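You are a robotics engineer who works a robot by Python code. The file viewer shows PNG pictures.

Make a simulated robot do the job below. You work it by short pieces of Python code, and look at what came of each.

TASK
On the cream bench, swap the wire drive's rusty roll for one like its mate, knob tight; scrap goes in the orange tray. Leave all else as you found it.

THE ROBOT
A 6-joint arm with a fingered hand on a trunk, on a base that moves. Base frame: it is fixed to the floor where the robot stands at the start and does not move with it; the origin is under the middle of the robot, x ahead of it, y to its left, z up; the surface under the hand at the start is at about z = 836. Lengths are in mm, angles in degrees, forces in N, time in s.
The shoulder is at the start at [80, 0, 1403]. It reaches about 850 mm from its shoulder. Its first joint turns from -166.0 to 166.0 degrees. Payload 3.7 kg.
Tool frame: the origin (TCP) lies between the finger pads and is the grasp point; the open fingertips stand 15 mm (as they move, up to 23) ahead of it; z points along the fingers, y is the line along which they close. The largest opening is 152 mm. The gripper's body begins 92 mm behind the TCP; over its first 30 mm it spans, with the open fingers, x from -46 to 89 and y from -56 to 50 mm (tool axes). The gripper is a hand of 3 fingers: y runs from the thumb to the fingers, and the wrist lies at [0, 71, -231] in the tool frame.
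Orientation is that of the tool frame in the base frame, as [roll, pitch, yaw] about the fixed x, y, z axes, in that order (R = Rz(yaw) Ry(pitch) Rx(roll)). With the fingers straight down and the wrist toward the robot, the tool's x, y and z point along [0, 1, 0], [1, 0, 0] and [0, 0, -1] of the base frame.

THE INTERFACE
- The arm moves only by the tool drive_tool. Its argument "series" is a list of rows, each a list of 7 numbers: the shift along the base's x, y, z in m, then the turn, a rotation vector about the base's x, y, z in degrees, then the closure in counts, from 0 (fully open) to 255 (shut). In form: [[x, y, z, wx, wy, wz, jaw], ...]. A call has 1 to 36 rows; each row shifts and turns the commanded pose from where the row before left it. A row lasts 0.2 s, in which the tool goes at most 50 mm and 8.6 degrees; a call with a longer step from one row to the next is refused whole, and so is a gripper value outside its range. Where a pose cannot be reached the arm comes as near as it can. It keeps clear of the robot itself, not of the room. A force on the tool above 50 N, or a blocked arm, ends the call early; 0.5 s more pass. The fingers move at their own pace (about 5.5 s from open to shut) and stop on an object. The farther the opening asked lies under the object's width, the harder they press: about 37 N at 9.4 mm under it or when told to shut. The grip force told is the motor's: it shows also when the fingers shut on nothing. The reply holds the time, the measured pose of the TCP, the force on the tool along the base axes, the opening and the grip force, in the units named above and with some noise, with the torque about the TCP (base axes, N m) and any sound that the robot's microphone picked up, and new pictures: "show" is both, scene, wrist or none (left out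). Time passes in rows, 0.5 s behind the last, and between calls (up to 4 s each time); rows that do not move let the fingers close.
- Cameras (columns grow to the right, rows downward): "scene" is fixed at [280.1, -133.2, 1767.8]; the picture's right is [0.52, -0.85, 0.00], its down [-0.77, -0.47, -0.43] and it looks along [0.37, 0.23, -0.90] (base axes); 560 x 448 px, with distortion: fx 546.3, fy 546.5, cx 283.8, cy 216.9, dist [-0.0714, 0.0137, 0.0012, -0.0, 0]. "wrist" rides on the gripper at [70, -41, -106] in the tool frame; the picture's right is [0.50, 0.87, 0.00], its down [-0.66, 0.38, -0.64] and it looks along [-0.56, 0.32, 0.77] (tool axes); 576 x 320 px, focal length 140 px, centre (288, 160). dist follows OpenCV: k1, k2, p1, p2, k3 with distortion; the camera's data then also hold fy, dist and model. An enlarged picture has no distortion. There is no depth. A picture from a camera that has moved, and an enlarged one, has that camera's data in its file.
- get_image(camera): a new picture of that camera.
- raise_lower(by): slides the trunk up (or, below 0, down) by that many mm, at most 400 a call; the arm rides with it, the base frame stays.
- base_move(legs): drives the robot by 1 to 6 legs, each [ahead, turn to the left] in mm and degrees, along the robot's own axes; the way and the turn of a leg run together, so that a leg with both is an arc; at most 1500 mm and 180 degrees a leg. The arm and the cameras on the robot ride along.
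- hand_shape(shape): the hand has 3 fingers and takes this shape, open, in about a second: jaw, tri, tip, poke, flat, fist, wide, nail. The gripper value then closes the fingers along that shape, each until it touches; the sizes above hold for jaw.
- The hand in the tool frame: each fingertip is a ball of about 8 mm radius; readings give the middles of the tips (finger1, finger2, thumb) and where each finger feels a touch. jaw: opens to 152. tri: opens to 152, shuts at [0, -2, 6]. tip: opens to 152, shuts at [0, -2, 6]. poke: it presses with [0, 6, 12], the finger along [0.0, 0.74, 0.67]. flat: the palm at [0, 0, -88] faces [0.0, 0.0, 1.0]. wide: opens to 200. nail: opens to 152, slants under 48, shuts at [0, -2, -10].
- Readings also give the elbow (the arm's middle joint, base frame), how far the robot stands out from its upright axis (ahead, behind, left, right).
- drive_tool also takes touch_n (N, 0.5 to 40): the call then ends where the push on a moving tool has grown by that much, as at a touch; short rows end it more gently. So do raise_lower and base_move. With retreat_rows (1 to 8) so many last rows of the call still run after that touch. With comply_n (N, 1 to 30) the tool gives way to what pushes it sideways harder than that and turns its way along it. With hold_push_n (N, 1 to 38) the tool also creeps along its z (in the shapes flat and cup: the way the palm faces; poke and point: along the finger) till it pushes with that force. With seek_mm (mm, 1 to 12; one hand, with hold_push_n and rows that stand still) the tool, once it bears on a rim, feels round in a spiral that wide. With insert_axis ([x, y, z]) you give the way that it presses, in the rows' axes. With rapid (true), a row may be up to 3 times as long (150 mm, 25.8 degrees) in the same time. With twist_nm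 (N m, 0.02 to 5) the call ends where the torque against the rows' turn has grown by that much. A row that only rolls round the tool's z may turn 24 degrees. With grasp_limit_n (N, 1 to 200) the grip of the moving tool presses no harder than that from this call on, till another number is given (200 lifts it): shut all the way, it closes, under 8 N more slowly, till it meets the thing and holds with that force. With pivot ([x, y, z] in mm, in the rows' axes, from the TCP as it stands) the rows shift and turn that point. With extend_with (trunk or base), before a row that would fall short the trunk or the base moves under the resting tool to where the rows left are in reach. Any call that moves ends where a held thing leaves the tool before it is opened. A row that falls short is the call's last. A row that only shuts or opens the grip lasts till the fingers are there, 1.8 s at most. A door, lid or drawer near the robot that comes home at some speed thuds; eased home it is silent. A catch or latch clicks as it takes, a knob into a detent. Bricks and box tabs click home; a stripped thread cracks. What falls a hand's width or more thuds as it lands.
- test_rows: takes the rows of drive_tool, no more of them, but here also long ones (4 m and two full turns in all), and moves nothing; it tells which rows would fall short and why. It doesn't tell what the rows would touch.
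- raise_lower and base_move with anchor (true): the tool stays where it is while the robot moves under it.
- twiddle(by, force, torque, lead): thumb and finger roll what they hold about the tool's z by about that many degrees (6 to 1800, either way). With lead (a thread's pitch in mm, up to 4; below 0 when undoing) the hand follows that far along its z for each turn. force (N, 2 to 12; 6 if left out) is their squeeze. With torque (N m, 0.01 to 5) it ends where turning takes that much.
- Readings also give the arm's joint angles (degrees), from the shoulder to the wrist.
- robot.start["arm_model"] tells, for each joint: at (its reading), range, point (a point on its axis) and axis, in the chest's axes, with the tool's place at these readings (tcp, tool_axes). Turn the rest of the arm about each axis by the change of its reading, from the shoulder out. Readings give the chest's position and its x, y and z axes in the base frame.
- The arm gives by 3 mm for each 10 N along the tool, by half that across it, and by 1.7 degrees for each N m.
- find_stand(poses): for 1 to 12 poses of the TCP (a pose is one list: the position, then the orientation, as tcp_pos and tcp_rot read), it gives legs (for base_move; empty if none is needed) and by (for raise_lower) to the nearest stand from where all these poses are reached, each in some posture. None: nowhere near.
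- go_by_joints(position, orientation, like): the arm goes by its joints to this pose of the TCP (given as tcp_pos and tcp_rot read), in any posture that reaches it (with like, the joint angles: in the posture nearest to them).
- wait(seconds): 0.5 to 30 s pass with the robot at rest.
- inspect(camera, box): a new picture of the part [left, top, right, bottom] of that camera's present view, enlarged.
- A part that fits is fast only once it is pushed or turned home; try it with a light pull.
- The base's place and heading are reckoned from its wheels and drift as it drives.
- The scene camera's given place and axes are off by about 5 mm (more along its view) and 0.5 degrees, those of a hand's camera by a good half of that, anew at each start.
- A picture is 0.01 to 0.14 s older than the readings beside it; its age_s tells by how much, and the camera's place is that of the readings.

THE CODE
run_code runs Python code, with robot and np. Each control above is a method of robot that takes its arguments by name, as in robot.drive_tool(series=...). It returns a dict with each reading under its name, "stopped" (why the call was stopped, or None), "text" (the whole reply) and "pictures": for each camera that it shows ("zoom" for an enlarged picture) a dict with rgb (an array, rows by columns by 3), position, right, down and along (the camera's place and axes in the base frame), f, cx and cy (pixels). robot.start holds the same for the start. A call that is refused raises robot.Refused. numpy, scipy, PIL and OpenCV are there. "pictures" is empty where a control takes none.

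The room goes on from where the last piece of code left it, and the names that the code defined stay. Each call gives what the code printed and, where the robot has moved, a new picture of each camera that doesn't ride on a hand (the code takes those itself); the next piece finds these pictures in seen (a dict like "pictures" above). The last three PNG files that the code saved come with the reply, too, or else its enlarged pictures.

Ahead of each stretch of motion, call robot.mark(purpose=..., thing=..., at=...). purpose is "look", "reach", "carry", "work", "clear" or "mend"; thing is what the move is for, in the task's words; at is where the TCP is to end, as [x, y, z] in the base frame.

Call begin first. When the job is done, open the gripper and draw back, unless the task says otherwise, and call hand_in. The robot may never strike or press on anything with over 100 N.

Request:
begin()

```text
The code runs in /workdir/runs/start0.
clock: 0.0
tcp_pos: [498.9, -330.8, 1028.8]
tcp_rot: [179.9, 0.1, 90.1]
wrist_force: [-0.9, -0.7, 0.2]
ft_torque: [0.0, 0.01, -0.02]
width: 152.0
grip_force: 0.1
shape: jaw
fingertips: [[73.2, 42.1, 5.5], [-73.4, 41.5, 6.4], [0.0, -84.0, 5.4]]
joint angles: [34.0, 71.7, 0.0, 10.8, -23.4, -115.2, -37.7]
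elbow: [359.2, -186.4, 1330.7]
trunk travel left (down, up): [-763.0, 77.0]
robot x, y, heading: [-1.5, -0.1, 0.1]
stands out: [631.0, 268.0, 304.0, 415.0]
chest position: [-0.9, 0.4, 1402.7]
chest axes: [[1.0, 0.0, 0.0], [0.0, 1.0, 0.0001], [0.0, -0.0001, 1.0]]
at 0 s; pictures: scene
```

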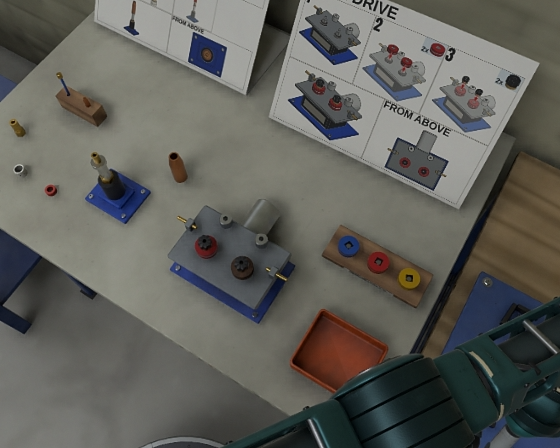

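```python
import numpy as np, json
from PIL import Image
print({k:v for k,v in robot.start.items() if k not in('pictures','text')})
def save(p,name,scale=1):
    im=Image.fromarray(p['rgb'])
    if scale!=1: im=im.resize((int(im.width*scale),int(im.height*scale)),Image.LANCZOS)
    im.save(name)
def info(p): return {k:v for k,v in p.items() if k!='rgb'}
s0=robot.start['pictures']['scene']; print(info(s0))
r=robot.inspect(camera='scene',box=[160,190,310,330]); z_drive=r['pictures']['zoom']; print(info(z_drive),z_drive['rgb'].shape); save(z_drive,'a.png')
r=robot.inspect(camera='scene',box=[310,210,445,320]); z_sp=r['pictures']['zoom']; save(z_sp,'b.png')
r=robot.inspect(camera='scene',box=[265,0,545,215]); z_card=r['pictures']['zoom']; save(z_card,'c.png')
```

```text
{'stopped': None, 'clock': 0.0, 'tcp_pos': [498.9, -330.8, 1028.8], 'tcp_rot': [179.9, 0.1, 90.1], 'wrist_force': [-0.9, -0.7, 0.2], 'ft_torque': [0.0, 0.01, -0.02], 'width': 152.0, 'grip_force': 0.1, 'shape': 'jaw', 'fingertips': [[73.2, 42.1, 5.5], [-73.4, 41.5, 6.4], [0.0, -84.0, 5.4]], 'joint angles': [34.0, 71.7, 0.0, 10.8, -23.4, -115.2, -37.7], 'elbow': [359.2, -186.4, 1330.7], 'trunk travel left (down, up)': [-763.0, 77.0], 'robot x, y, heading': [-1.5, -0.1, 0.1], 'stands out': [631.0, 268.0, 304.0, 415.0], 'chest position': [-0.9, 0.4, 1402.7], 'chest axes': [[1.0, 0.0, 0.0], [0.0, 1.0, 0.0001], [0.0, -0.0001, 1.0]], 'arm_model': {'at': [33.96, 71.67, 0.0, 10.79, -23.39, -115.17, -37.74], 'range': [[-164.0, 164.0], [-66.0, 124.0], [0.0, 0.0], [2.0, 147.0], [-164.0, 164.0], [-115.0, 55.0], [-172.0, 172.0]], 'point': [[79.9, 0.2, 98.3], [79.9, 0.2, 0.1], [160.6, -54.1, -32.1], [357.8, -187.0, -74.0], [422.8, -230.8, -119.7], [569.2, -329.3, -143.1], [524.3, -329.5, -196.8]], 'axis': [[0.0, -0.0001,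 -1.0], [-0.5586, -0.8294, 0.0001], [0.0, 0.0, 0.0], [-0.5586, -0.8294, 0.0001], [0.8223, -0.5538, -0.1312], [-0.4695, -0.7903, 0.3936], [-0.6408, -0.0017, -0.7677]], 'slides': [False, False, False, False, False, False, False], 'tcp': [499.1, -329.8, -373.8], 'tool_axes': [[-0.0005, 1.0, -0.0017], [1.0, 0.0005, 0.0026], [0.0026, -0.0017, -1.0]]}}
{'position': array([ 280.1, -133.2, 1767.8]), 'right': array([ 0.5231, -0.8523,  0.    ]), 'down': array([-0.769 , -0.4719, -0.4312]), 'along': array([ 0.3675,  0.2255, -0.9023]), 'f': 546.3, 'cx': 283.8, 'cy': 216.9, 'fy': 546.5, 'dist': array([-0.0714,  0.0137,  0.0012, -0.    ,  0.    ]), 'model': 'radial', 'age_s': 0.042}
{'position': array([ 280.1, -133.2, 1767.8]), 'right': array([ 0.5231, -0.8523,  0.    ]), 'down': array([-0.769 , -0.4719, -0.4312]), 'along': array([ 0.3675,  0.2255, -0.9023]), 'f': 1729.8, 'cx': 435.4, 'cy': 85.3, 'age_s': 0.042} (445, 560, 3)
at 0 s; pictures: a.png, b.png, c.png
```

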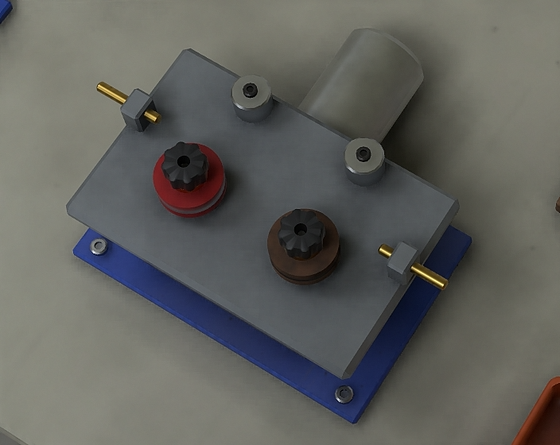

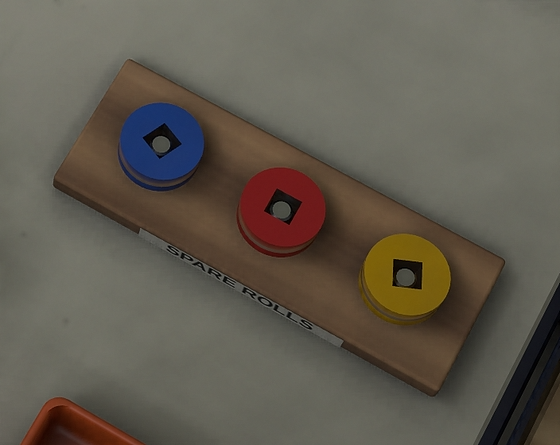

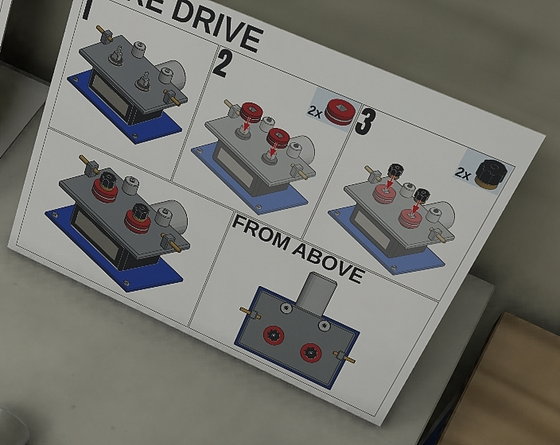

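```python
def zoom(box,name,cam='scene',scale=1.6):
    r=robot.inspect(camera=cam,box=box); p=r['pictures']['zoom']; save(p,name,scale); return p
z1=zoom([295,0,375,70],'a.png')
z2=zoom([360,30,450,105],'b.png')
z3=zoom([430,60,525,135],'c.png')
```

```text
at 0 s; pictures: a.png, b.png, c.png
```

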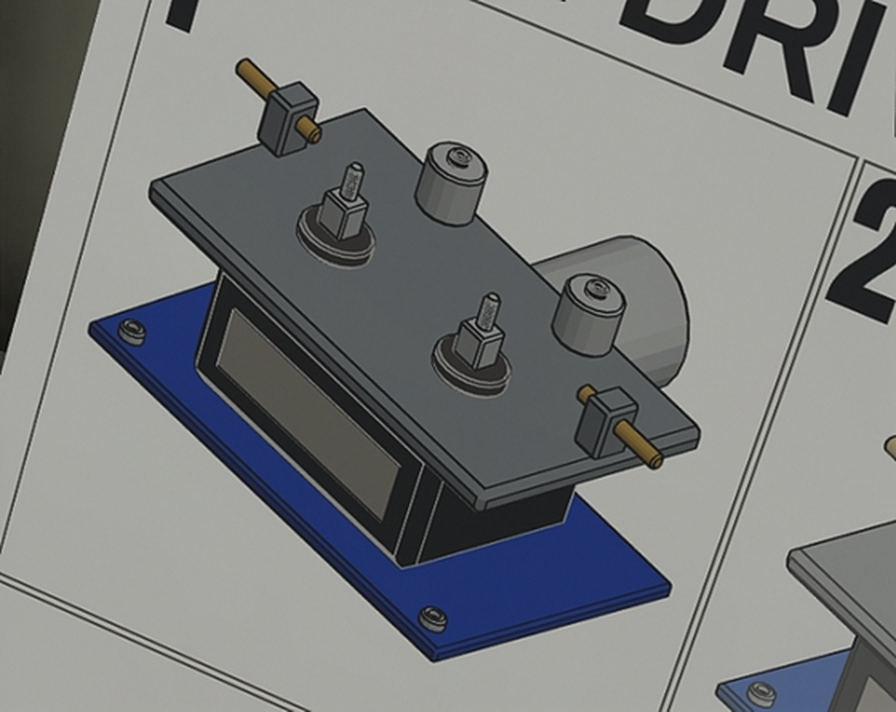

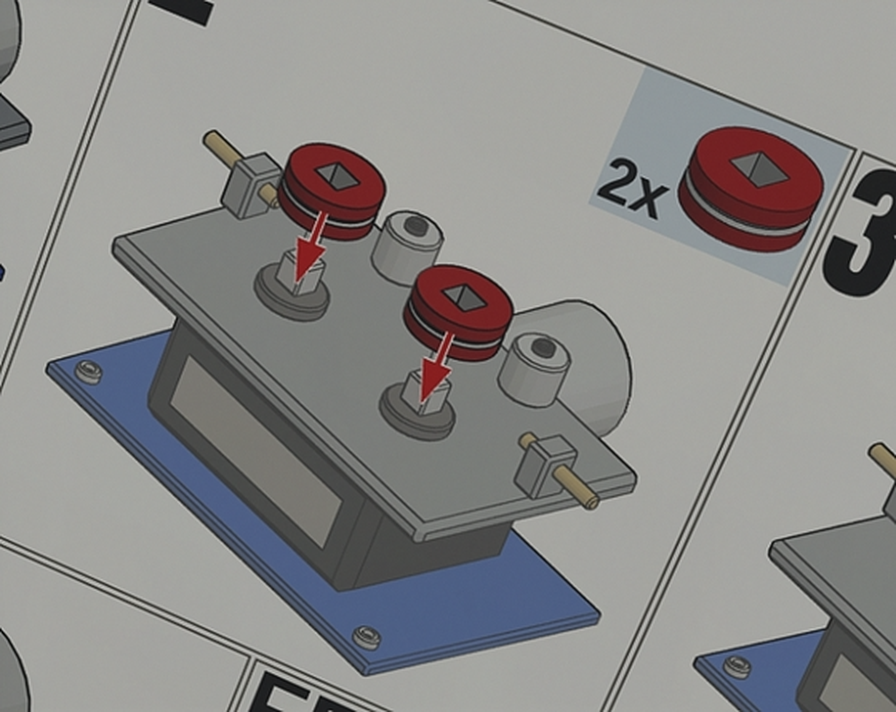

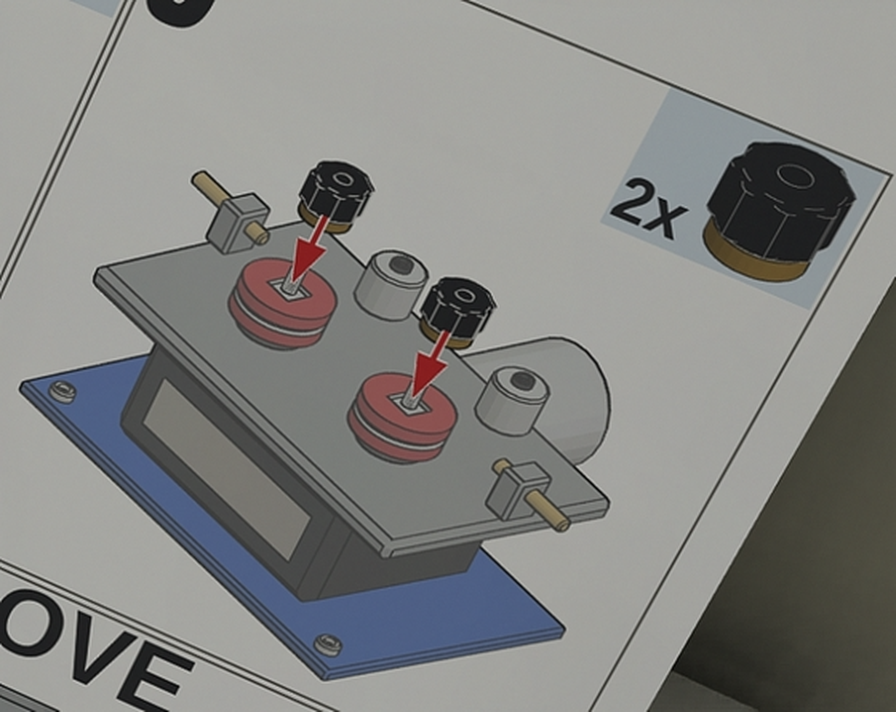

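```python
z4=zoom([185,222,265,290],'a.png',scale=2)
z5=zoom([355,240,405,285],'b.png',scale=2)
r=robot.get_image(camera='wrist'); w0=r['pictures']['wrist']; save(w0,'c.png',2); print(info(w0)); print(info(z4),info(z5))
```

```text
{'position': array([ 458. , -257.2, 1134.8]), 'right': array([0.8653, 0.5014, 0.0017]), 'down': array([ 0.3818, -0.661 ,  0.646 ]), 'along': array([ 0.325 , -0.5583, -0.7633]), 'f': 140.2, 'cx': 288.0, 'cy': 160.0, 'age_s': 0.03}
{'position': array([ 280.1, -133.2, 1767.8]), 'right': array([ 0.5231, -0.8523,  0.    ]), 'down': array([-0.769 , -0.4719, -0.4312]), 'along': array([ 0.3675,  0.2255, -0.9023]), 'f': 3570.1, 'cx': 665.4, 'cy': -33.6, 'age_s': 0.042} {'position': array([ 280.1, -133.2, 1767.8]), 'right': array([ 0.5231, -0.8523,  0.    ]), 'down': array([-0.769 , -0.4719, -0.4312]), 'along': array([ 0.3675,  0.2255, -0.9023]), 'f': 5385.5, 'cx': -671.6, 'cy': -228.3, 'age_s': 0.042}
at 0 s; pictures: a.png, b.png, c.png
```

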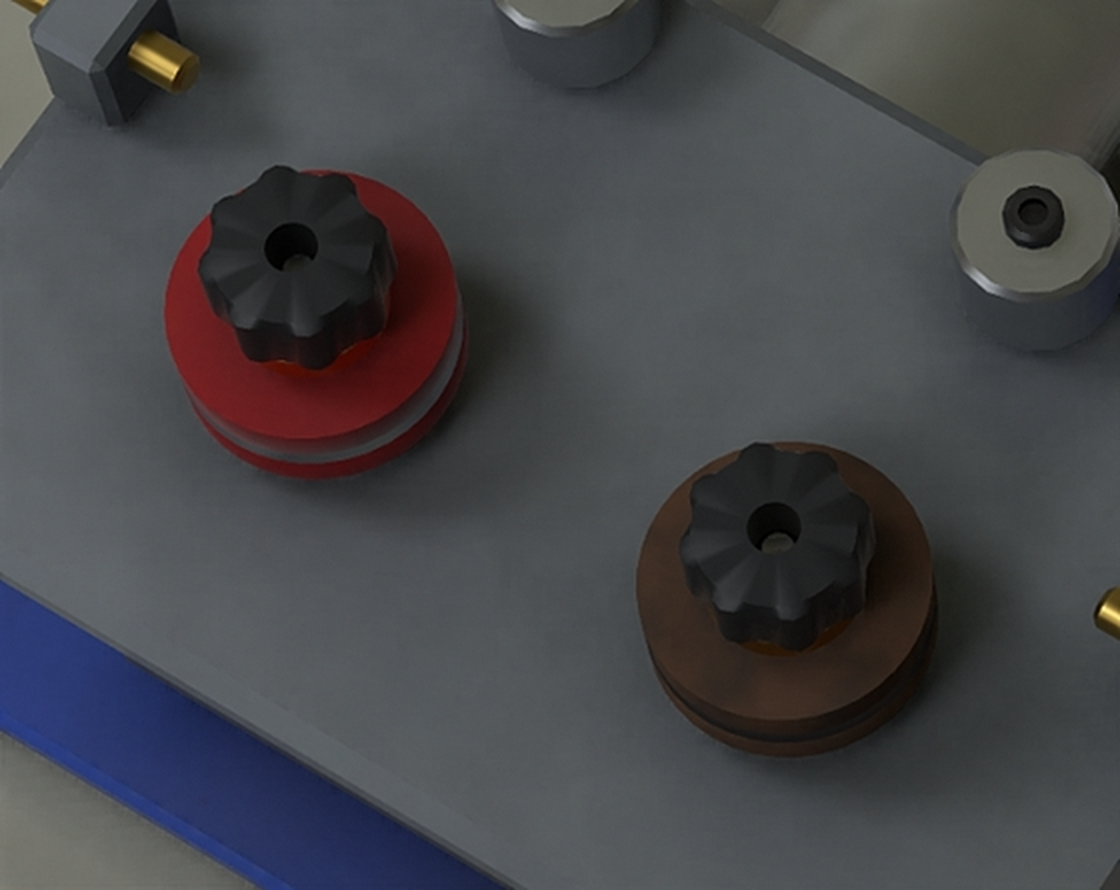

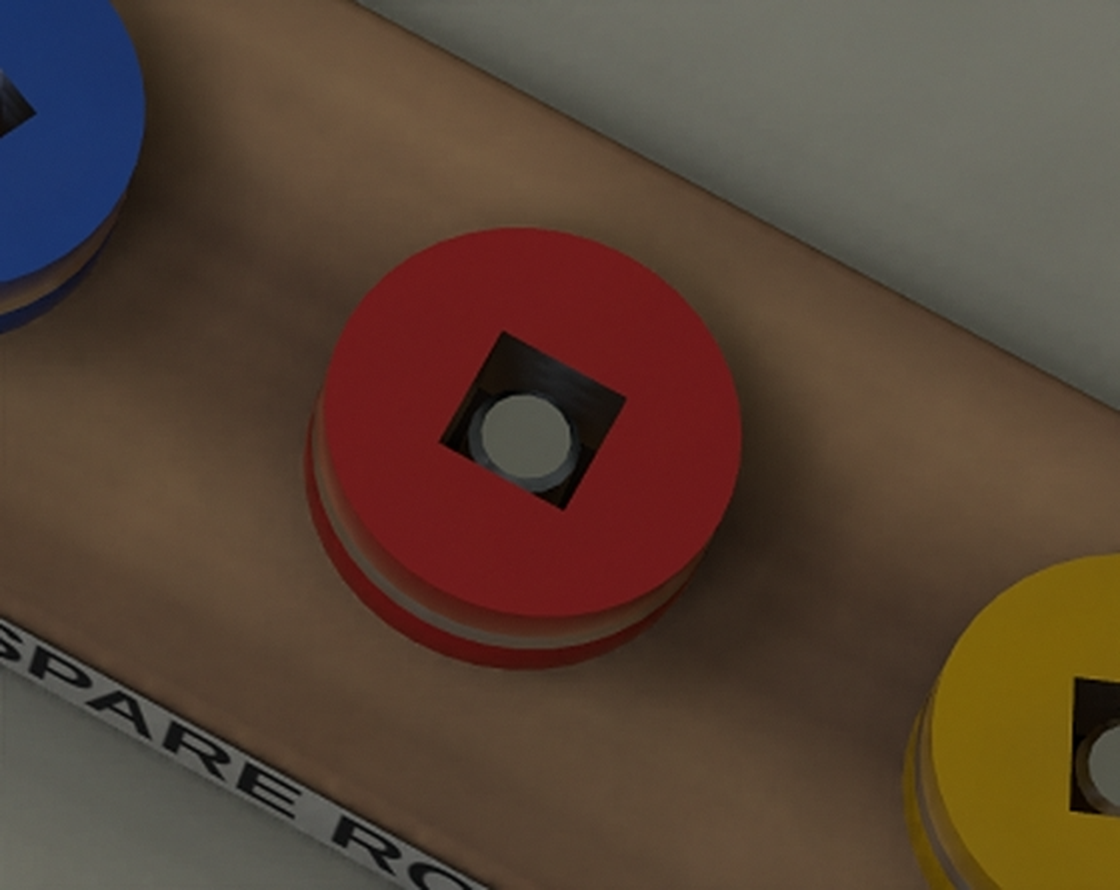

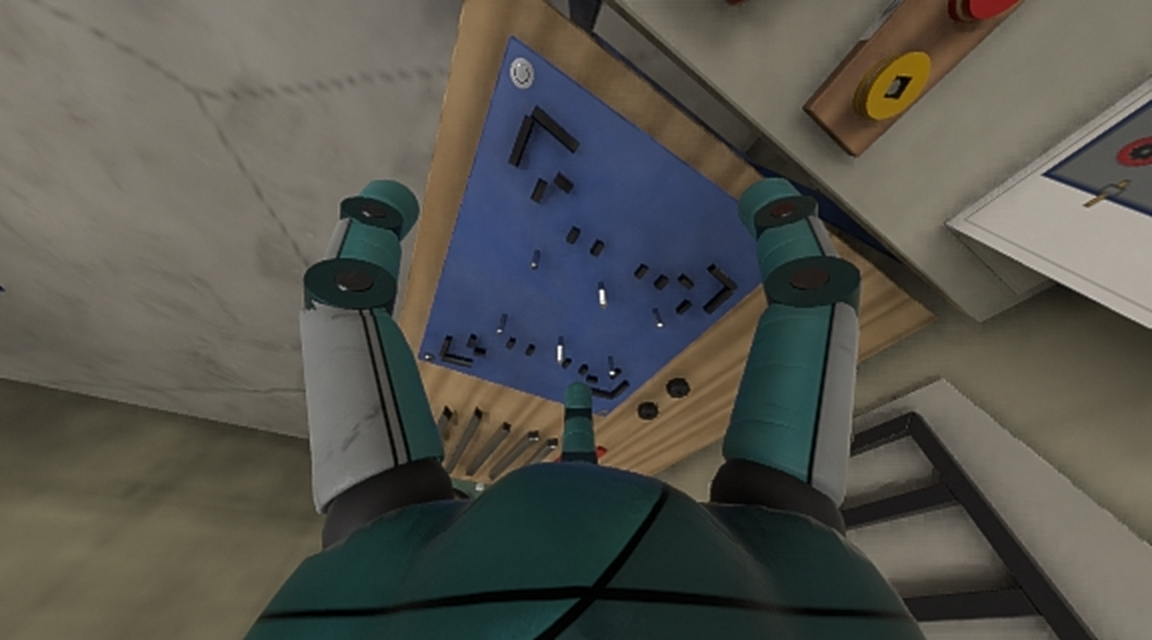

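```python
def ray(p,u,v,scale=1):
    u=(u+0.5)/scale-0.5 if scale!=1 else u; v=(v+0.5)/scale-0.5 if scale!=1 else v
    x=(u-p['cx'])/p['f']; y=(v-p['cy'])/p.get('fy',p['f'])
    if 'dist' in p:
        import cv2
        K=np.array([[p['f'],0,p['cx']],[0,p['fy'],p['cy']],[0,0,1]])
        x,y=cv2.undistortPoints(np.array([[[u,v]]],float),K,np.array(p['dist'],float))[0,0]
    d=np.array(p['along'])+x*np.array(p['right'])+y*np.array(p['down'])
    return np.array(p['position'],float),d/np.linalg.norm(d)
def atz(p,u,v,z,scale=1):
    o,d=ray(p,u,v,scale); return o+d*(z-o[2])/d[2]
def tri(rays):
    A=np.zeros((3,3));b=np.zeros(3)
    for o,d in rays:
        M=np.eye(3)-np.outer(d,d);A+=M;b+=M@o
    X=np.linalg.solve(A,b)
    return X,[round(float(np.linalg.norm(np.cross(X-o,d))),2) for o,d in rays]
def proj(p,X,scale=1):
    d=np.array(X,float)-p['position']; z=d@p['along']
    x=d@p['right']/z;y=d@p['down']/z
    if 'dist' in p:
        k1,k2,p1,p2,k3=p['dist'];r2=x*x+y*y;g=1+k1*r2+k2*r2*r2
        x,y=x*g+2*p1*x*y+p2*(r2+2*x*x),y*g+p1*(r2+2*y*y)+2*p2*x*y
    u=x*p['f']+p['cx'];v=y*p.get('fy',p['f'])+p['cy']
    return np.array([(u+.5)*scale-.5,(v+.5)*scale-.5]).T
np.set_printoptions(precision=2,suppress=True)
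zw=zoom([390,0,520,125],'a.png','wrist',2); print(info(zw),zw['rgb'].shape)
zs=zoom([385,190,485,315],'b.png','scene',2); print(info(zs),zs['rgb'].shape)
```

```text
{'position': array([ 458. , -257.2, 1134.8]), 'right': array([0.87, 0.5 , 0.  ]), 'down': array([ 0.38, -0.66,  0.65]), 'along': array([ 0.33, -0.56, -0.76]), 'f': 359.0, 'cx': -139.5, 'cy': 409.6, 'age_s': 0.03} (320, 576, 3)
{'position': array([ 280.1, -133.2, 1767.8]), 'right': array([ 0.52, -0.85,  0.  ]), 'down': array([-0.77, -0.47, -0.43]), 'along': array([ 0.37,  0.23, -0.9 ]), 'f': 1926.3, 'cx': -257.9, 'cy': 96.0, 'age_s': 0.042} (445, 560, 3)
at 0 s; pictures: a.png, b.png
```

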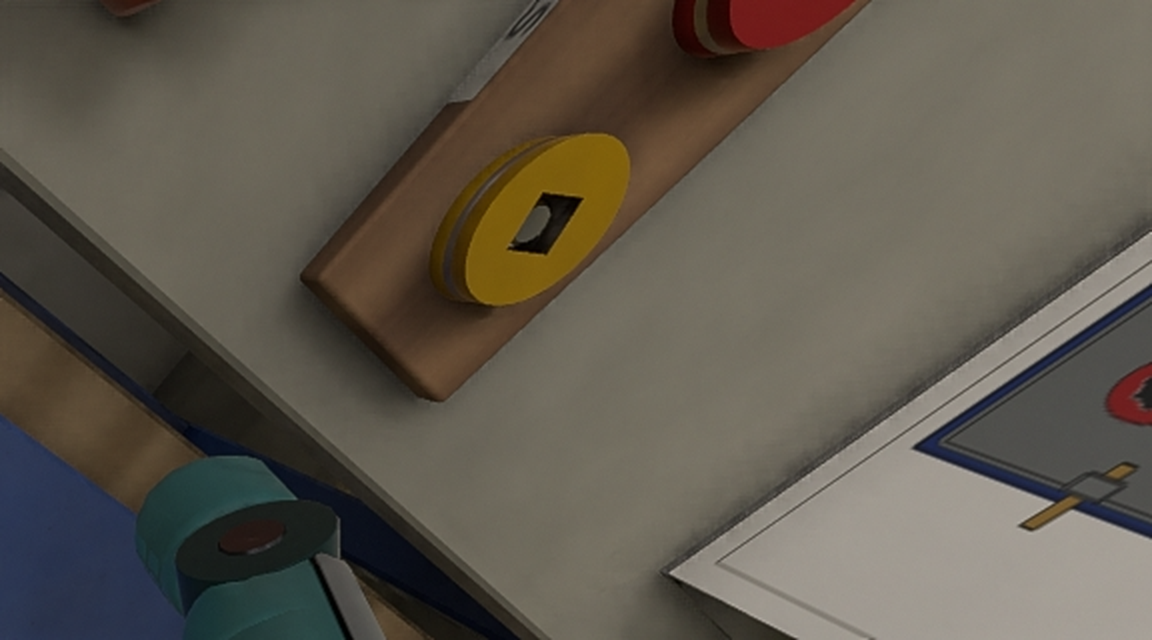

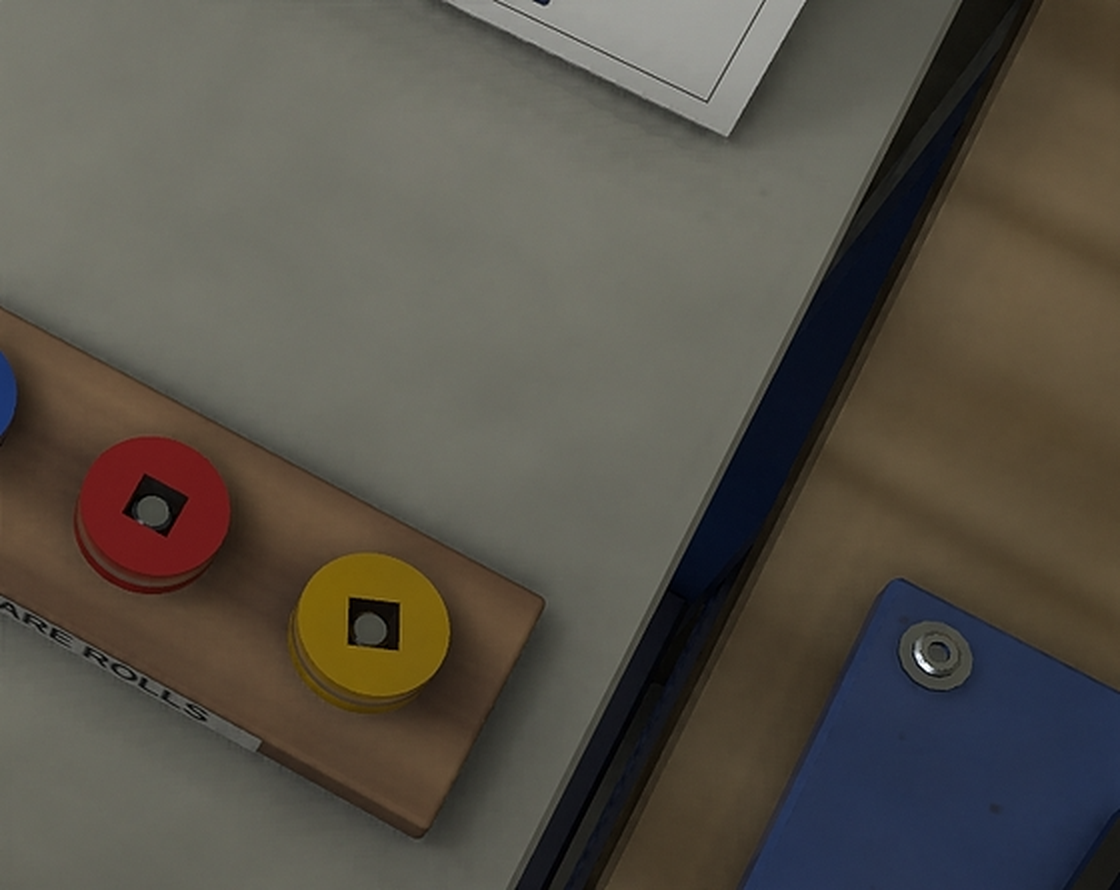

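```python
print('yellow',tri([ray(zw,545,224,2),ray(zs,374,624,2)]))
print('card',tri([ray(zw,668,573,2),ray(zs,728,136,2)]))
print('card in',tri([ray(zw,717,564,2),ray(zs,709,101,2)]))
print('board corner',tri([ray(zw,442,401,2),ray(zs,544,598,2)]))
for z in (860,880,900,920,940,960,980,1000):
    print(z,'knob',atz(z4,774,527,z,2),'dia',np.linalg.norm(atz(z4,680,545,z,2)-atz(z4,872,515,z,2)).round(1),'roll dia',np.linalg.norm(atz(z4,636,582,z,2)-atz(z4,934,578,z,2)).round(1),'spare',atz(z5,533,420,z,2),np.linalg.norm(atz(z5,323,410,z,2)-atz(z5,742,430,z,2)).round(1))
```

```text
yellow (array([ 647.01, -153.55,  893.84]), [3.12, 3.12])
card (array([ 827.74, -171.23,  865.99]), [5.66, 5.66])
card in (array([ 830.6 , -162.69,  872.42]), [5.6, 5.6])
board corner (array([ 681.17, -185.12,  877.53]), [4.19, 4.19])
860 knob [534.33 111.41 860.  ] dia 26.2 roll dia 40.2 spare [663.65 -95.73 860.  ] 37.6
880 knob [528.73 106.02 880.  ] dia 25.7 roll dia 39.3 spare [655.2  -96.55 880.  ] 36.8
900 knob [523.13 100.63 900.  ] dia 25.1 roll dia 38.5 spare [646.75 -97.38 900.  ] 35.9
920 knob [517.53  95.24 920.  ] dia 24.5 roll dia 37.6 spare [638.3 -98.2 920. ] 35.1
940 knob [511.93  89.85 940.  ] dia 23.9 roll dia 36.7 spare [629.85 -99.03 940.  ] 34.3
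960 knob [506.32  84.46 960.  ] dia 23.3 roll dia 35.8 spare [621.4  -99.85 960.  ] 33.4
980 knob [500.72  79.07 980.  ] dia 22.8 roll dia 34.9 spare [ 612.95 -100.68  980.  ] 32.6
1000 knob [ 495.12   73.68 1000.  ] dia 22.2 roll dia 34.0 spare [ 604.5  -101.51 1000.  ] 31.8
at 0 s; pictures: none, as the robot has not moved
```

```python
from scipy.spatial.transform import Rotation as Rot
from scipy.optimize import least_squares
AM=robot.start['arm_model']
def fk(q,chest=np.array([-0.9,0.4,1402.7]),pts=False):
    P=[np.array(p,float) for p in AM['point']];A=[np.array(a,float) for a in AM['axis']]
    t=np.array(AM['tcp'],float);R=np.array(AM['tool_axes'],float).T
    for i in range(7):
        if np.linalg.norm(A[i])<.5: continue
        M=Rot.from_rotvec(A[i]/np.linalg.norm(A[i])*np.radians(q[i]-AM['at'][i])).as_matrix()
        for j in range(i+1,7):
            P[j]=P[i]+M@(P[j]-P[i]);A[j]=M@A[j]
        t=P[i]+M@(t-P[i]);R=M@R
    if pts: return [p+chest for p in P]
    return t+chest,R
def Rrpy(r): return Rot.from_euler('xyz',r,degrees=True).as_matrix()
idx=[0,1,3,4,5,6]
def ik(pos,yaw,q0,chest=np.array([-0.9,0.4,1402.7])):
    Rt=Rrpy([180,0,yaw])
    def f(x):
        q=np.zeros(7);q[idx]=x;t,R=fk(q,chest)
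        return np.r_[t-pos,Rot.from_matrix(R@Rt.T).as_rotvec()*300]
    s=least_squares(f,np.array(q0)[idx]);q=np.zeros(7);q[idx]=s.x
    return q,np.linalg.norm(s.fun)
q0=robot.start['joint angles']
print('tray',atz(s0,338,355,865),[atz(s0,*c,885) for c in[(324,309),(389,346),(290,363)]])
for name,pos in [('knob',[505,84,968]),('knobup',[505,84,1030]),('spare',[648,-97,892]),('tray',[470,-135,885])]:
    for yaw in (0,30,60,75,90,105,120,150,180):
        q,e=ik(np.array(pos),yaw,[0,60,0,40,0,-100,0]);print(name,yaw,q,round(e,1))
```

```text
tray [ 480.41 -114.65  865.  ] [array([530.2 , -58.07, 885.  ]), array([ 531.54, -178.64,  885.  ]), array([424.94, -55.93, 885.  ])]
knob 0 [  -1.72   25.33    0.     92.07   43.01 -109.6   109.62] 0.0
knob 30 [  -2.76   31.27    0.     81.6    44.02 -124.66   84.89] 0.0
knob 60 [  -5.64   36.3     0.     72.27   33.79 -137.67   55.1 ] 0.0
knob 75 [  -7.51   38.06    0.     68.94   23.76 -142.36   36.83] 0.0
knob 90 [  -9.54   39.09    0.     66.95   10.75 -145.18   16.19] 0.0
knob 105 [ -11.63   39.29    0.     66.56   -3.85 -145.75   -5.76] 0.0
knob 120 [ -13.7    38.65    0.     67.8   -17.85 -143.96  -27.22] 0.0
knob 150 [ -17.41   35.15    0.     74.44  -37.68 -134.64  -63.64] 0.0
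knob 180 [ -19.89   29.75    0.     84.33  -44.72 -120.81  -91.61] 0.0
knobup 0 [  -1.72   29.83    0.     98.93   46.52 -117.68  118.34] 0.0
knobup 30 [  -2.76   35.13    0.     88.76   50.46 -132.17   95.21] 0.0
knobup 60 [  -5.64   39.6     0.     79.93   42.48 -146.32   66.08] 0.0
knobup 75 [  -7.51   41.14    0.     76.83   31.73 -152.1    46.27] 0.0
knobup 90 [  -9.54   42.04    0.     75.01   15.13 -155.92   21.2 ] 0.0
knobup 105 [ -11.63   42.22    0.     74.65   -5.48 -156.73   -7.62] 0.0
knobup 120 [ -13.7    41.66    0.     75.79  -24.52 -154.24  -34.95] 0.0
knobup 150 [ -17.41   38.58    0.     81.95  -46.04 -142.83  -74.72] 0.0
knobup 180 [ -19.89   33.78    0.     91.38  -50.37 -128.31 -101.54] 0.0
spare 0 [ 16.26  58.27   0.    13.48  38.2  -81.92  64.46] 39.3
spare 30 [ 14.56  59.32   0.    13.48  27.42 -94.97  42.16] 61.4
spare 60 [  11.84   60.      0.     13.48   12.   -102.92   17.63] 74.9
spare 75 [  10.28   60.13    0.     13.48    3.17 -104.45    4.62] 77.4
spare 90 [   8.7    60.1     0.     13.49   -5.83 -104.18   -8.51] 77.0
spare 105 [   7.17   59.93    0.     13.48  -14.52 -102.13  -21.42] 73.5
spare 120 [  5.76  59.61   0.    13.48 -22.45 -98.43 -33.81] 67.3
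spare 150 [  3.64  58.66   0.    13.48 -35.01 -86.97 -56.79] 47.8
spare 180 [  2.86  57.54   0.    13.48 -42.15 -71.49 -78.6 ] 22.5
tray 0 [  27.8    25.4     0.     73.54   38.69 -114.55   73.85] 0.0
tray 30 [  24.77   30.99    0.     63.88   27.3  -126.04   45.3 ] 0.0
tray 60 [  20.7    34.12    0.     58.22    8.   -131.7    12.49] 0.0
tray 75 [  18.52   34.35    0.     57.81   -3.05 -132.07   -4.74] 0.0
tray 90 [  16.36   33.6     0.     59.19  -13.84 -130.79  -21.81] 0.0
tray 105 [  14.32   31.97    0.     62.14  -23.5  -127.87  -38.22] 0.0
tray 120 [  12.49   29.64    0.     66.28  -31.34 -123.4   -53.59] 0.0
tray 150 [   9.89   23.65    0.     76.46  -40.15 -110.61  -80.99] 0.0
tray 180 [   9.42   17.11    0.     86.76  -39.51  -94.67 -106.06] 0.0
at 0 s; pictures: none, as the robot has not moved
```

```python
rng=np.array(AM['range'])
def margin(q): return min(min(q[i]-rng[i,0],rng[i,1]-q[i]) for i in idx)
for dz in (0,-100,-200):
  ch=np.array([-0.9,0.4,1402.7+dz]);print('trunk',dz)
  for name,pos in [('knob',[505,84,950]),('knobup',[505,84,1020]),('spare',[648,-97,885]),('spareup',[648,-97,960]),('tray',[475,-120,875]),('park',[520,-20,875])]:
    out=[]
    q=np.array([0,50,0,50,0,-120,0.])
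    for yaw in range(90,-91,-15):
        q,e=ik(np.array(pos),yaw,[q[0],40,0,60,q[4],q[5],q[6]]);out.append(f"{yaw}:{margin(q):.0f}" if e<1 else f"{yaw}:x")
    print(name,' '.join(out))
```

```text
trunk 0
knob 90:-27 75:-24 60:-20 45:-14 30:-7 15:0 0:8 -15:16 -30:23 -45:26 -60:12 -75:-4 -90:-20
knobup 90:-39 75:-36 60:-30 45:-23 30:-16 15:-9 0:-1 -15:5 -30:11 -45:16 -60:8 -75:-5 -90:-18
spare 90:x 75:x 60:x 45:x 30:x 15:x 0:x -15:x -30:x -45:x -60:31 -75:29 -90:7
spareup 90:x 75:x 60:x 45:x 30:x 15:x 0:x -15:x -30:34 -45:38 -60:39 -75:22 -90:4
tray 90:-14 75:-15 60:-14 45:-12 30:-8 15:-3 0:3 -15:11 -30:19 -45:27 -60:35 -75:30 -90:13
park 90:-7 75:-7 60:-6 45:-3 30:1 15:6 0:13 -15:21 -30:29 -45:37 -60:32 -75:14 -90:-5
trunk -100
knob 90:-27 75:-24 60:-20 45:-14 30:-7 15:0 0:8 -15:16 -30:23 -45:26 -60:12 -75:-4 -90:-20
knobup 90:-39 75:-36 60:-30 45:-23 30:-16 15:-9 0:-1 -15:5 -30:11 -45:16 -60:8 -75:-5 -90:-18
spare 90:x 75:x 60:x 45:x 30:x 15:x 0:x -15:x -30:x -45:x -60:31 -75:29 -90:7
spareup 90:x 75:x 60:x 45:x 30:x 15:x 0:x -15:x -30:34 -45:38 -60:39 -75:22 -90:4
tray 90:-14 75:-15 60:-14 45:-12 30:-8 15:-3 0:3 -15:11 -30:19 -45:27 -60:35 -75:30 -90:13
park 90:-7 75:-7 60:-6 45:-3 30:1 15:6 0:13 -15:21 -30:29 -45:37 -60:32 -75:14 -90:-5
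trunk -200
knob 90:-27 75:-24 60:-20 45:-14 30:-7 15:0 0:8 -15:16 -30:23 -45:26 -60:12 -75:-4 -90:-20
knobup 90:-39 75:-36 60:-30 45:-23 30:-16 15:-9 0:-1 -15:5 -30:11 -45:16 -60:8 -75:-5 -90:-18
spare 90:x 75:x 60:x 45:x 30:x 15:x 0:x -15:x -30:x -45:x -60:31 -75:29 -90:7
spareup 90:x 75:x 60:x 45:x 30:x 15:x 0:x -15:x -30:34 -45:38 -60:39 -75:22 -90:4
tray 90:-14 75:-15 60:-14 45:-12 30:-8 15:-3 0:3 -15:11 -30:19 -45:27 -60:35 -75:30 -90:13
park 90:-7 75:-7 60:-6 45:-3 30:1 15:6 0:13 -15:21 -30:29 -45:37 -60:32 -75:14 -90:-5
at 0 s; pictures: none, as the robot has not moved
```

```python
for dz in (77,0,-100,-200):
  ch=np.array([-0.9,0.4,1402.7+dz]);print('trunk',dz)
  for name,pos in [('knob',[505,84,950]),('knobup',[505,84,1020]),('spare',[648,-97,885]),('spareup',[648,-97,960]),('tray',[475,-120,875]),('park',[520,-20,875])]:
    out=[]
    q=np.array([0,50,0,50,0,-120,0.])
    for yaw in range(60,-91,-15):
        q,e=ik(np.array(pos),yaw,[q[0],40,0,60,q[4],q[5],q[6]],ch);out.append(f"{yaw}:{margin(q):.0f}" if e<1 else f"{yaw}:x")
        if yaw==-45: qq=q
    print(name,' '.join(out),qq.round(0))
print(np.array(fk(ik(np.array([505,84,965]),-40,[0,20,0,100,30,-90,140])[0],pts=True)))
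```

```text
trunk 77
knob 60:-5 45:-1 30:5 15:12 0:20 -15:28 -30:36 -45:33 -60:16 -75:-3 -90:-22 [ -5.  14.   0.  89.  26. -72. 139.]
knobup 60:-19 45:-13 30:-6 15:1 0:9 -15:17 -30:24 -45:27 -60:12 -75:-4 -90:-20 [ -5.  16.   0. 101.  24. -85. 145.]
spare 60:x 45:x 30:x 15:x 0:x -15:x -30:x -45:x -60:x -75:x -90:x [ 15.  49.   0.  13.  47. -48.  91.]
spareup 60:x 45:x 30:x 15:x 0:x -15:x -30:x -45:x -60:30 -75:30 -90:7 [ 16.  56.   0.  13.  43. -55.  98.]
tray 60:x 45:16 30:13 15:14 0:19 -15:25 -30:32 -45:40 -60:49 -75:39 -90:18 [ 26.  16.   0.  69.  39. -75. 102.]
park 60:x 45:x 30:x 15:25 0:29 -15:35 -30:43 -45:51 -60:40 -75:20 -90:-4 [ 10.  18.   0.  66.  36. -64. 114.]
trunk 0
knob 60:-20 45:-14 30:-7 15:0 0:8 -15:16 -30:23 -45:26 -60:12 -75:-4 -90:-20 [ -5.  17.   0. 102.  24. -86. 146.]
knobup 60:-30 45:-23 30:-16 15:-9 0:-1 -15:5 -30:11 -45:16 -60:8 -75:-5 -90:-18 [ -5.  22.   0. 110.  25. -99. 151.]
spare 60:x 45:x 30:x 15:x 0:x -15:x -30:x -45:x -60:31 -75:29 -90:7 [ 16.  56.   0.  13.  43. -56.  98.]
spareup 60:x 45:x 30:x 15:x 0:x -15:x -30:34 -45:38 -60:39 -75:22 -90:4 [ 16.  48.   0.  48.  35. -77. 117.]
tray 60:-14 45:-12 30:-8 15:-3 0:3 -15:11 -30:19 -45:27 -60:35 -75:30 -90:13 [ 26.  15.   0.  88.  38. -88. 112.]
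park 60:-6 45:-3 30:1 15:6 0:13 -15:21 -30:29 -45:37 -60:32 -75:14 -90:-5 [ 10.  17.   0.  85.  33. -78. 125.]
trunk -100
knob 60:-34 45:-27 30:-19 15:-12 0:-5 -15:1 -30:7 -45:11 -60:7 -75:-5 -90:-17 [  -5.   25.    0.  113.   25. -104.  154.]
knobup 60:-40 45:-32 30:-25 15:-18 0:-12 -15:-7 -30:-3 -45:-0 -60:1 -75:-6 -90:-15 [  -5.   34.    0.  117.   27. -115.  160.]
spare 60:x 45:x 30:x 15:x 0:x -15:22 -30:29 -45:34 -60:36 -75:20 -90:3 [ 16.  48.   0.  54.  35. -81. 120.]
spareup 60:x 45:x 30:x 15:x 0:12 -15:13 -30:18 -45:23 -60:28 -75:16 -90:2 [ 16.  51.   0.  64.  34. -92. 127.]
tray 60:-35 45:-31 30:-26 15:-19 0:-12 -15:-4 -30:4 -45:11 -60:18 -75:22 -90:8 [  26.   20.    0.  103.   39. -104.  125.]
park 60:-27 45:-22 30:-16 15:-9 0:-2 -15:6 -30:13 -45:20 -60:23 -75:9 -90:-5 [ 10.  21.   0. 101.  32. -95. 136.]
trunk -200
knob 60:-41 45:-34 30:-27 15:-20 0:-15 -15:-10 -30:-7 -45:-5 -60:-4 -75:-6 -90:-14 [  -5.   38.    0.  118.   28. -120.  162.]
knobup 60:-87 45:-94 30:-101 15:-106 0:-111 -15:-114 -30:-116 -45:-116 -60:-116 -75:-116 -90:-116 [  -5.   49.    0.  117. -148. -231.  -11.]
spare 60:x 45:x 30:x 15:x 0:7 -15:10 -30:15 -45:20 -60:24 -75:15 -90:1 [ 16.  53.   0.  66.  34. -95. 129.]
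spareup 60:x 45:x 30:x 15:x 0:-1 -15:3 -30:8 -45:12 -60:16 -75:12 -90:-0 [  16.   59.    0.   69.   35. -103.  135.]
tray 60:-50 45:-45 30:-37 15:-30 0:-22 -15:-15 -30:-9 -45:-3 -60:1 -75:5 -90:4 [  26.   29.    0.  113.   44. -118.  138.]
park 60:-41 45:-35 30:-28 15:-20 0:-13 -15:-7 -30:-1 -45:4 -60:8 -75:5 -90:-6 [  10.   30.    0.  110.   34. -111.  146.]
[[  79.      0.6  1501.  ]
 [  78.99    0.6  1402.8 ]
 [ 110.93    3.09 1305.48]
 [ 218.51   11.3  1089.46]
 [ 307.96   18.18 1103.05]
 [ 459.54   29.97 1195.59]
 [ 488.5    64.35 1141.93]]
at 0 s; pictures: none, as the robot has not moved
```

```python
zt=952
c=atz(z4,785,580,zt,2);print('rusty top',c,'mate',atz(z4,312,303,zt,2))
print('idler',atz(z4,1036,222,zt,2),'guide tip',atz(z4,1103,608,zt-7,2),'guide block',atz(z_drive,404,258,zt), 'guide end',atz(z_drive,445,285,zt-7))
print('plate',[atz(z_drive,*k,zt-19) for k in [(189,48),(459,201),(345,372),(66,209)]])
print('base',[atz(z_drive,*k,868) for k in [(472,237),(356,421),(73,250)]])
for z in (965,970,975,980): print(z,atz(z4,774,527,z,2))
print('card top', atz(s0,540,63,1050),atz(s0,540,63,1000))
# joint-space path
qg,e=ik(np.array([508,86,1030]),-45,[0,20,0,100,30,-90,140]);print(qg)
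for s in np.linspace(0,1,11):
    q=np.array(q0)*(1-s)+qg*s;t,R=fk(q);print(round(s,1),t,Rot.from_matrix(R).as_euler('xyz',degrees=True))
zf=zoom([130,70,450,250],'a.png','wrist',2)
```

```text
rusty top [503.54  81.7  952.  ] mate [503.33 151.55 952.  ]
idler [559.3   81.16 952.  ] guide tip [522.75  48.42 945.  ] guide block [522.79  34.09 952.  ] guide end [523.48  10.51 945.  ]
plate [array([569.49, 200.61, 933.  ]), array([569.86,  30.25, 933.  ]), array([462.45,  31.25, 933.  ]), array([459.74, 201.18, 933.  ])]
base [array([577.89,  25.76, 868.  ]), array([457.37,  24.72, 868.  ]), array([456.26, 209.35, 868.  ])]
965 [504.92  83.11 965.  ]
970 [503.52  81.77 970.  ]
975 [502.12  80.42 975.  ]
980 [500.72  79.07 980.  ]
card top [1055.01 -176.61 1050.  ] [1108.99 -179.63 1000.  ]
[  -5.35   23.51    0.    110.56   24.64 -100.21  152.24]
0.0 [ 498.06 -329.86 1029.25] [179.85   0.14  89.95]
0.1 [ 548.81 -326.48 1019.53] [170.35   9.66  77.7 ]
0.2 [ 588.38 -313.87 1018.05] [159.23  13.87  62.9 ]
0.3 [ 615.02 -291.63 1020.72] [149.    12.56  47.27]
0.4 [ 628.62 -259.99 1023.86] [142.21   6.94  32.43]
0.5 [ 630.32 -219.4  1025.04] [140.17  -0.81  18.6 ]
0.6 [ 621.89 -170.42 1023.55] [143.12  -8.29   4.97]
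0.7 [ 604.96 -113.79 1020.48] [150.5  -13.21  -9.12]
0.8 [ 580.47  -50.65 1018.34] [160.7  -13.74 -23.18]
0.9 [ 548.39   16.98 1020.44] [171.23  -9.15 -35.6 ]
1.0 [ 508.   86. 1030.] [180.   0. -45.]
at 0 s; pictures: a.png
```

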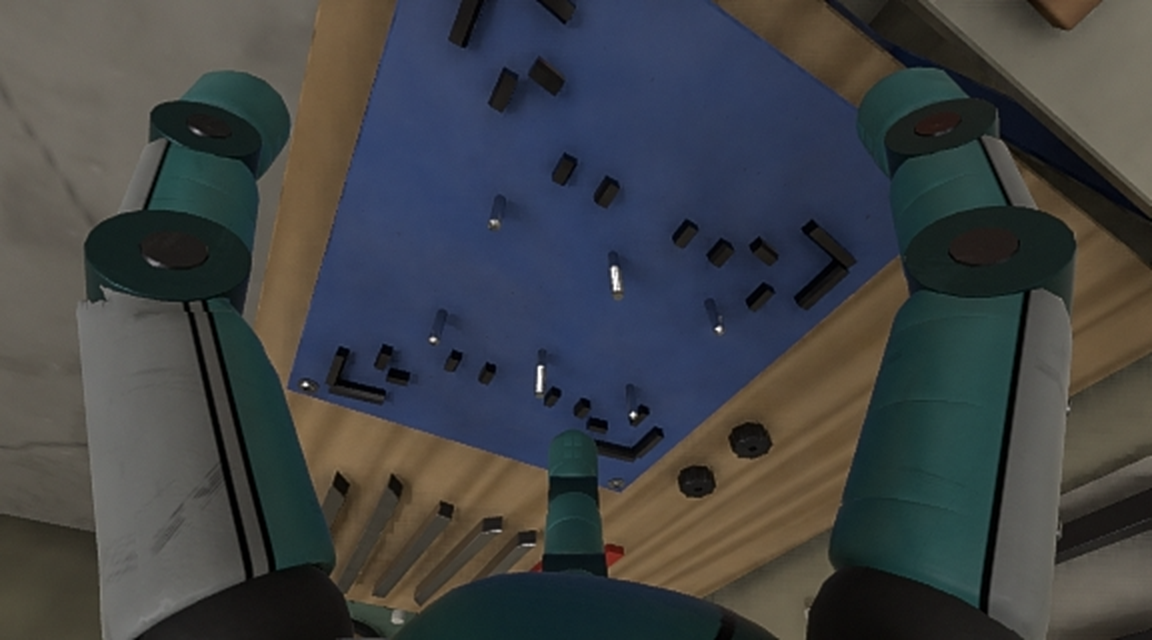

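```python
def ik_soft(pos,yaw,q0,chest=np.array([-0.9,0.4,1402.7]),lim=-111):
    Rt=Rrpy([180,0,yaw])
    def f(x):
        q=np.zeros(7);q[idx]=x;t,R=fk(q,chest)
        return np.r_[(t-pos)*5,Rot.from_matrix(R@Rt.T).as_rotvec()*[30,30,100],20*max(0,lim-q[5]),20*max(0,14-q[3])]
    s=least_squares(f,np.array(q0)[idx]);q=np.zeros(7);q[idx]=s.x
    return q
p0=np.array(robot.start['tcp_pos']);p1=np.array([505,84,1030.])
for bulge in (0,50):
  q=np.array(q0);q[3]=25
  for s in np.linspace(0.05,1,12):
    pos=p0*(1-s)+p1*s+np.array([bulge,0,0])*np.sin(np.pi*s);yaw=90-135*min(1,s*1.25)
    q=ik_soft(pos,yaw,q);t,R=fk(q);print(round(s,2),t,Rot.from_matrix(R).as_euler('xyz',degrees=True).round(0),q.round(0))
```

```text
0.05 [ 499.53 -310.38 1028.5 ] [141. -36. 100.] [  52.   65.    0.   14.   16. -111.  -61.]
0.14 [ 500.13 -274.57 1028.51] [108. -52. 113.] [  58.   55.    0.   14.   42. -111.  -65.]
0.22 [ 500.67 -238.71 1028.58] [ 73. -59. 135.] [  59.   46.    0.   14.   62. -111.  -68.]
0.31 [ 501.19 -202.83 1028.68] [ 42. -59. 155.] [  55.   38.    0.   14.   78. -111.  -70.]
0.4 [ 501.35 -166.75 1029.19] [139. -32.  33.] [  29.    9.    0.  122.   29. -111.   44.]
0.48 [ 501.88 -130.92 1029.3 ] [160. -36.  13.] [  28.   11.    0.  121.   42. -111.   65.]
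0.57 [ 502.4   -95.09 1029.43] [-178.  -27.   -9.] [  27.   16.    0.  115.   53. -111.   90.]
0.65 [ 502.91  -59.28 1029.56] [-173.   -9.  -22.] [  21.   22.    0.  110.   51. -111.  115.]
0.74 [ 503.42  -23.47 1029.69] [180.  -0. -35.] [  12.   25.    0.  108.   39. -110.  134.]
0.83 [ 503.95   12.35 1029.79] [180.  -0. -45.] [   6.   23.    0.  111.   31. -104.  145.]
0.91 [ 504.47   48.18 1029.9 ] [180.   0. -45.] [   0.   23.    0.  112.   28. -102.  149.]
1.0 [ 505.   84. 1030.] [180.   0. -45.] [  -5.   23.    0.  111.   25. -101.  152.]
0.05 [ 507.34 -310.36 1028.52] [145. -33.  97.] [  50.   66.    0.   14.   14. -111.  -58.]
0.14 [ 520.9  -274.56 1028.54] [124. -51. 101.] [  54.   59.    0.   14.   37. -111.  -56.]
0.22 [ 532.9  -238.7  1028.61] [101. -65. 113.] [  54.   51.    0.   14.   55. -111.  -54.]
0.31 [ 542.52 -202.83 1028.7 ] [ 65. -73. 141.] [  52.   45.    0.   14.   71. -111.  -52.]
0.4 [ 549.09 -166.96 1028.8 ] [  18.  -74. -177.] [  48.   39.    0.   14.   85. -111.  -51.]
0.48 [ 551.81 -130.92 1029.31] [167. -33.  10.] [  26.   22.    0.  106.   45. -111.   68.]
0.57 [ 551.26  -95.1  1029.44] [-176.  -20.   -9.] [  24.   27.    0.   98.   52. -111.   93.]
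0.65 [ 547.12  -59.29 1029.58] [-178.   -3.  -21.] [  17.   33.    0.   92.   46. -111.  116.]
0.74 [ 539.77  -23.47 1029.69] [-180.   -0.  -35.] [  11.   30.    0.   98.   38. -106.  132.]
0.83 [ 529.77   12.35 1029.79] [180.  -0. -45.] [   5.   26.    0.  105.   30. -102.  144.]
0.91 [ 517.87   48.18 1029.9 ] [180.   0. -45.] [   0.   25.    0.  109.   28. -101.  148.]
1.0 [ 505.   84. 1030.] [-180.   -0.  -45.] [  -5.   23.    0.  111.   25. -101.  152.]
at 0 s; pictures: none, as the robot has not moved
```

```python
last=robot.start; LOG=[]
def rep(r,keys=('stopped','clock','tcp_pos','tcp_rot','wrist_force','ft_torque','width','grip_force','fingertips','joint angles','chest position')):
    global last; last=r; LOG.append({k:v for k,v in r.items() if k!='pictures'})
    skip=('elbow','trunk travel','robot x','stands out','chest axes','shape')
    print(' | '.join(l for l in r['text'].split('\n') if not l.startswith(skip)))
    return r
def cur(): return np.array(last['tcp_pos'],float),Rrpy(last['tcp_rot'])
def rows_from(poses,jaws,start=None):
    p,R=cur() if start is None else start; rows=[]
    if np.isscalar(jaws): jaws=[jaws]*len(poses)
    for (p2,R2),j in zip(poses,jaws):
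        rows.append([*map(float,(np.array(p2)-p)/1000),*map(float,Rot.from_matrix(R2@R.T).as_rotvec(degrees=True)),float(j)]);p,R=np.array(p2),R2
    return rows
def ease(n,a=0.3):
    t=(np.arange(n)+.5)/n;v=np.minimum(1,np.minimum(t,1-t)/a);return np.cumsum(v)/v.sum()
def J(w): return float(np.clip(255*(1-w/152),0,255))
def mx(rows): a=np.array(rows);return (np.linalg.norm(a[:,:3],axis=1).max()*1000).round(1),np.linalg.norm(a[:,3:6],axis=1).max().round(1)
qg,e=ik(np.array([505,84,1020]),-45,[0,20,0,100,30,-90,140])
def jp(s): 
    t,R=fk(np.array(q0)*(1-s)+qg*s); return t+np.array([0,0,10*np.sin(np.pi*s)]),R
rows=rows_from([jp(0.68*s) for s in ease(19,0.2)],J(46));print(mx(rows))
t=robot.test_rows(series=rows);print(t['text'])
```

```text
(np.float64(22.7), np.float64(7.7))
would fall short: row 6, 7, 8, 9, 10, 11, 12, 13, 14, 15, 16, 17, 18 (row 6: joint 3 at its end (1 is at the shoulder); short by 8.0 mm and 4.0 degrees; another posture of the arm reaches the last pose; with extend_with the robot looks for a place from which the rows are in reach)
fingertips at the last pose, as now bent (base frame): [[670.0, -172.0, 1053.0], [528.0, -157.0, 1021.0], [624.0, -59.0, 973.0]]
at 0 s; pictures: scene
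```

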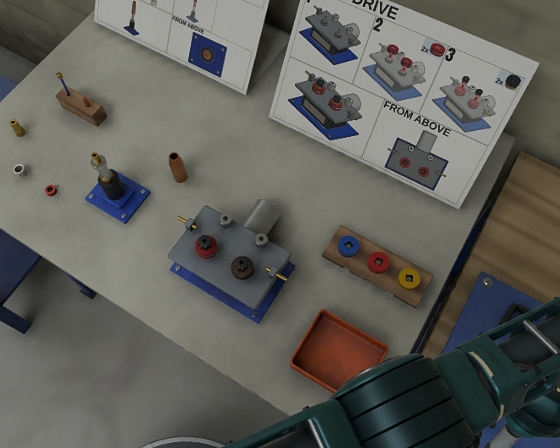

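```python
qg,e=ik(np.array([504,82,1030]),-45,[0,20,0,100,30,-90,140])
robot.mark(purpose='reach',thing='knob of the rusty roll',at=[504,82,970])
rep(robot.hand_shape(shape='tip'))
qm=np.array(q0)*(1-.68)+qg*.68; t,R=fk(qm); print(qm,t)
rep(robot.go_by_joints(position=[float(x) for x in t+[0,0,5]],orientation=[float(x) for x in Rot.from_matrix(R).as_euler('xyz',degrees=True)],like=[float(x) for x in qm]))
r=robot.get_image(camera='wrist'); w1=r['pictures']['wrist']; save(w1,'a.png',2); print(r['text'])
```

```text
clock: 0.9 | tcp_pos: [498.9, -330.8, 1028.8] | tcp_rot: [179.9, 0.1, 90.1] | wrist_force: [0.2, -0.4, 0.2] | ft_torque: [0.0, -0.01, -0.03] | width: 152.0 | grip_force: 0.2 | fingertips: [[73.2, 42.1, 5.5], [-73.4, 41.5, 6.4], [0.0, -84.0, 5.4]] | joint angles: [34.0, 71.7, 0.0, 10.8, -23.4, -115.2, -37.7] | chest position: [-0.9, 0.4, 1402.7]
[   7.62   38.53    0.     79.35    9.51 -105.4    91.35] [ 606.12 -127.97 1020.58]
clock: 3.9 | tcp_pos: [607.3, -126.7, 1025.2] | tcp_rot: [148.9, -12.5, -6.5] | wrist_force: [0.1, 0.9, -0.3] | ft_torque: [0.0, 0.0, 0.0] | width: 152.0 | grip_force: 0.1 | fingertips: [[73.2, 42.1, 5.5], [-73.4, 41.5, 6.4], [0.0, -84.0, 5.4]] | joint angles: [7.5, 38.6, 0.0, 80.3, 9.6, -106.4, 91.6] | chest position: [-0.9, 0.7, 1402.7]
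taken
at 4 s; pictures: scene, a.png
```

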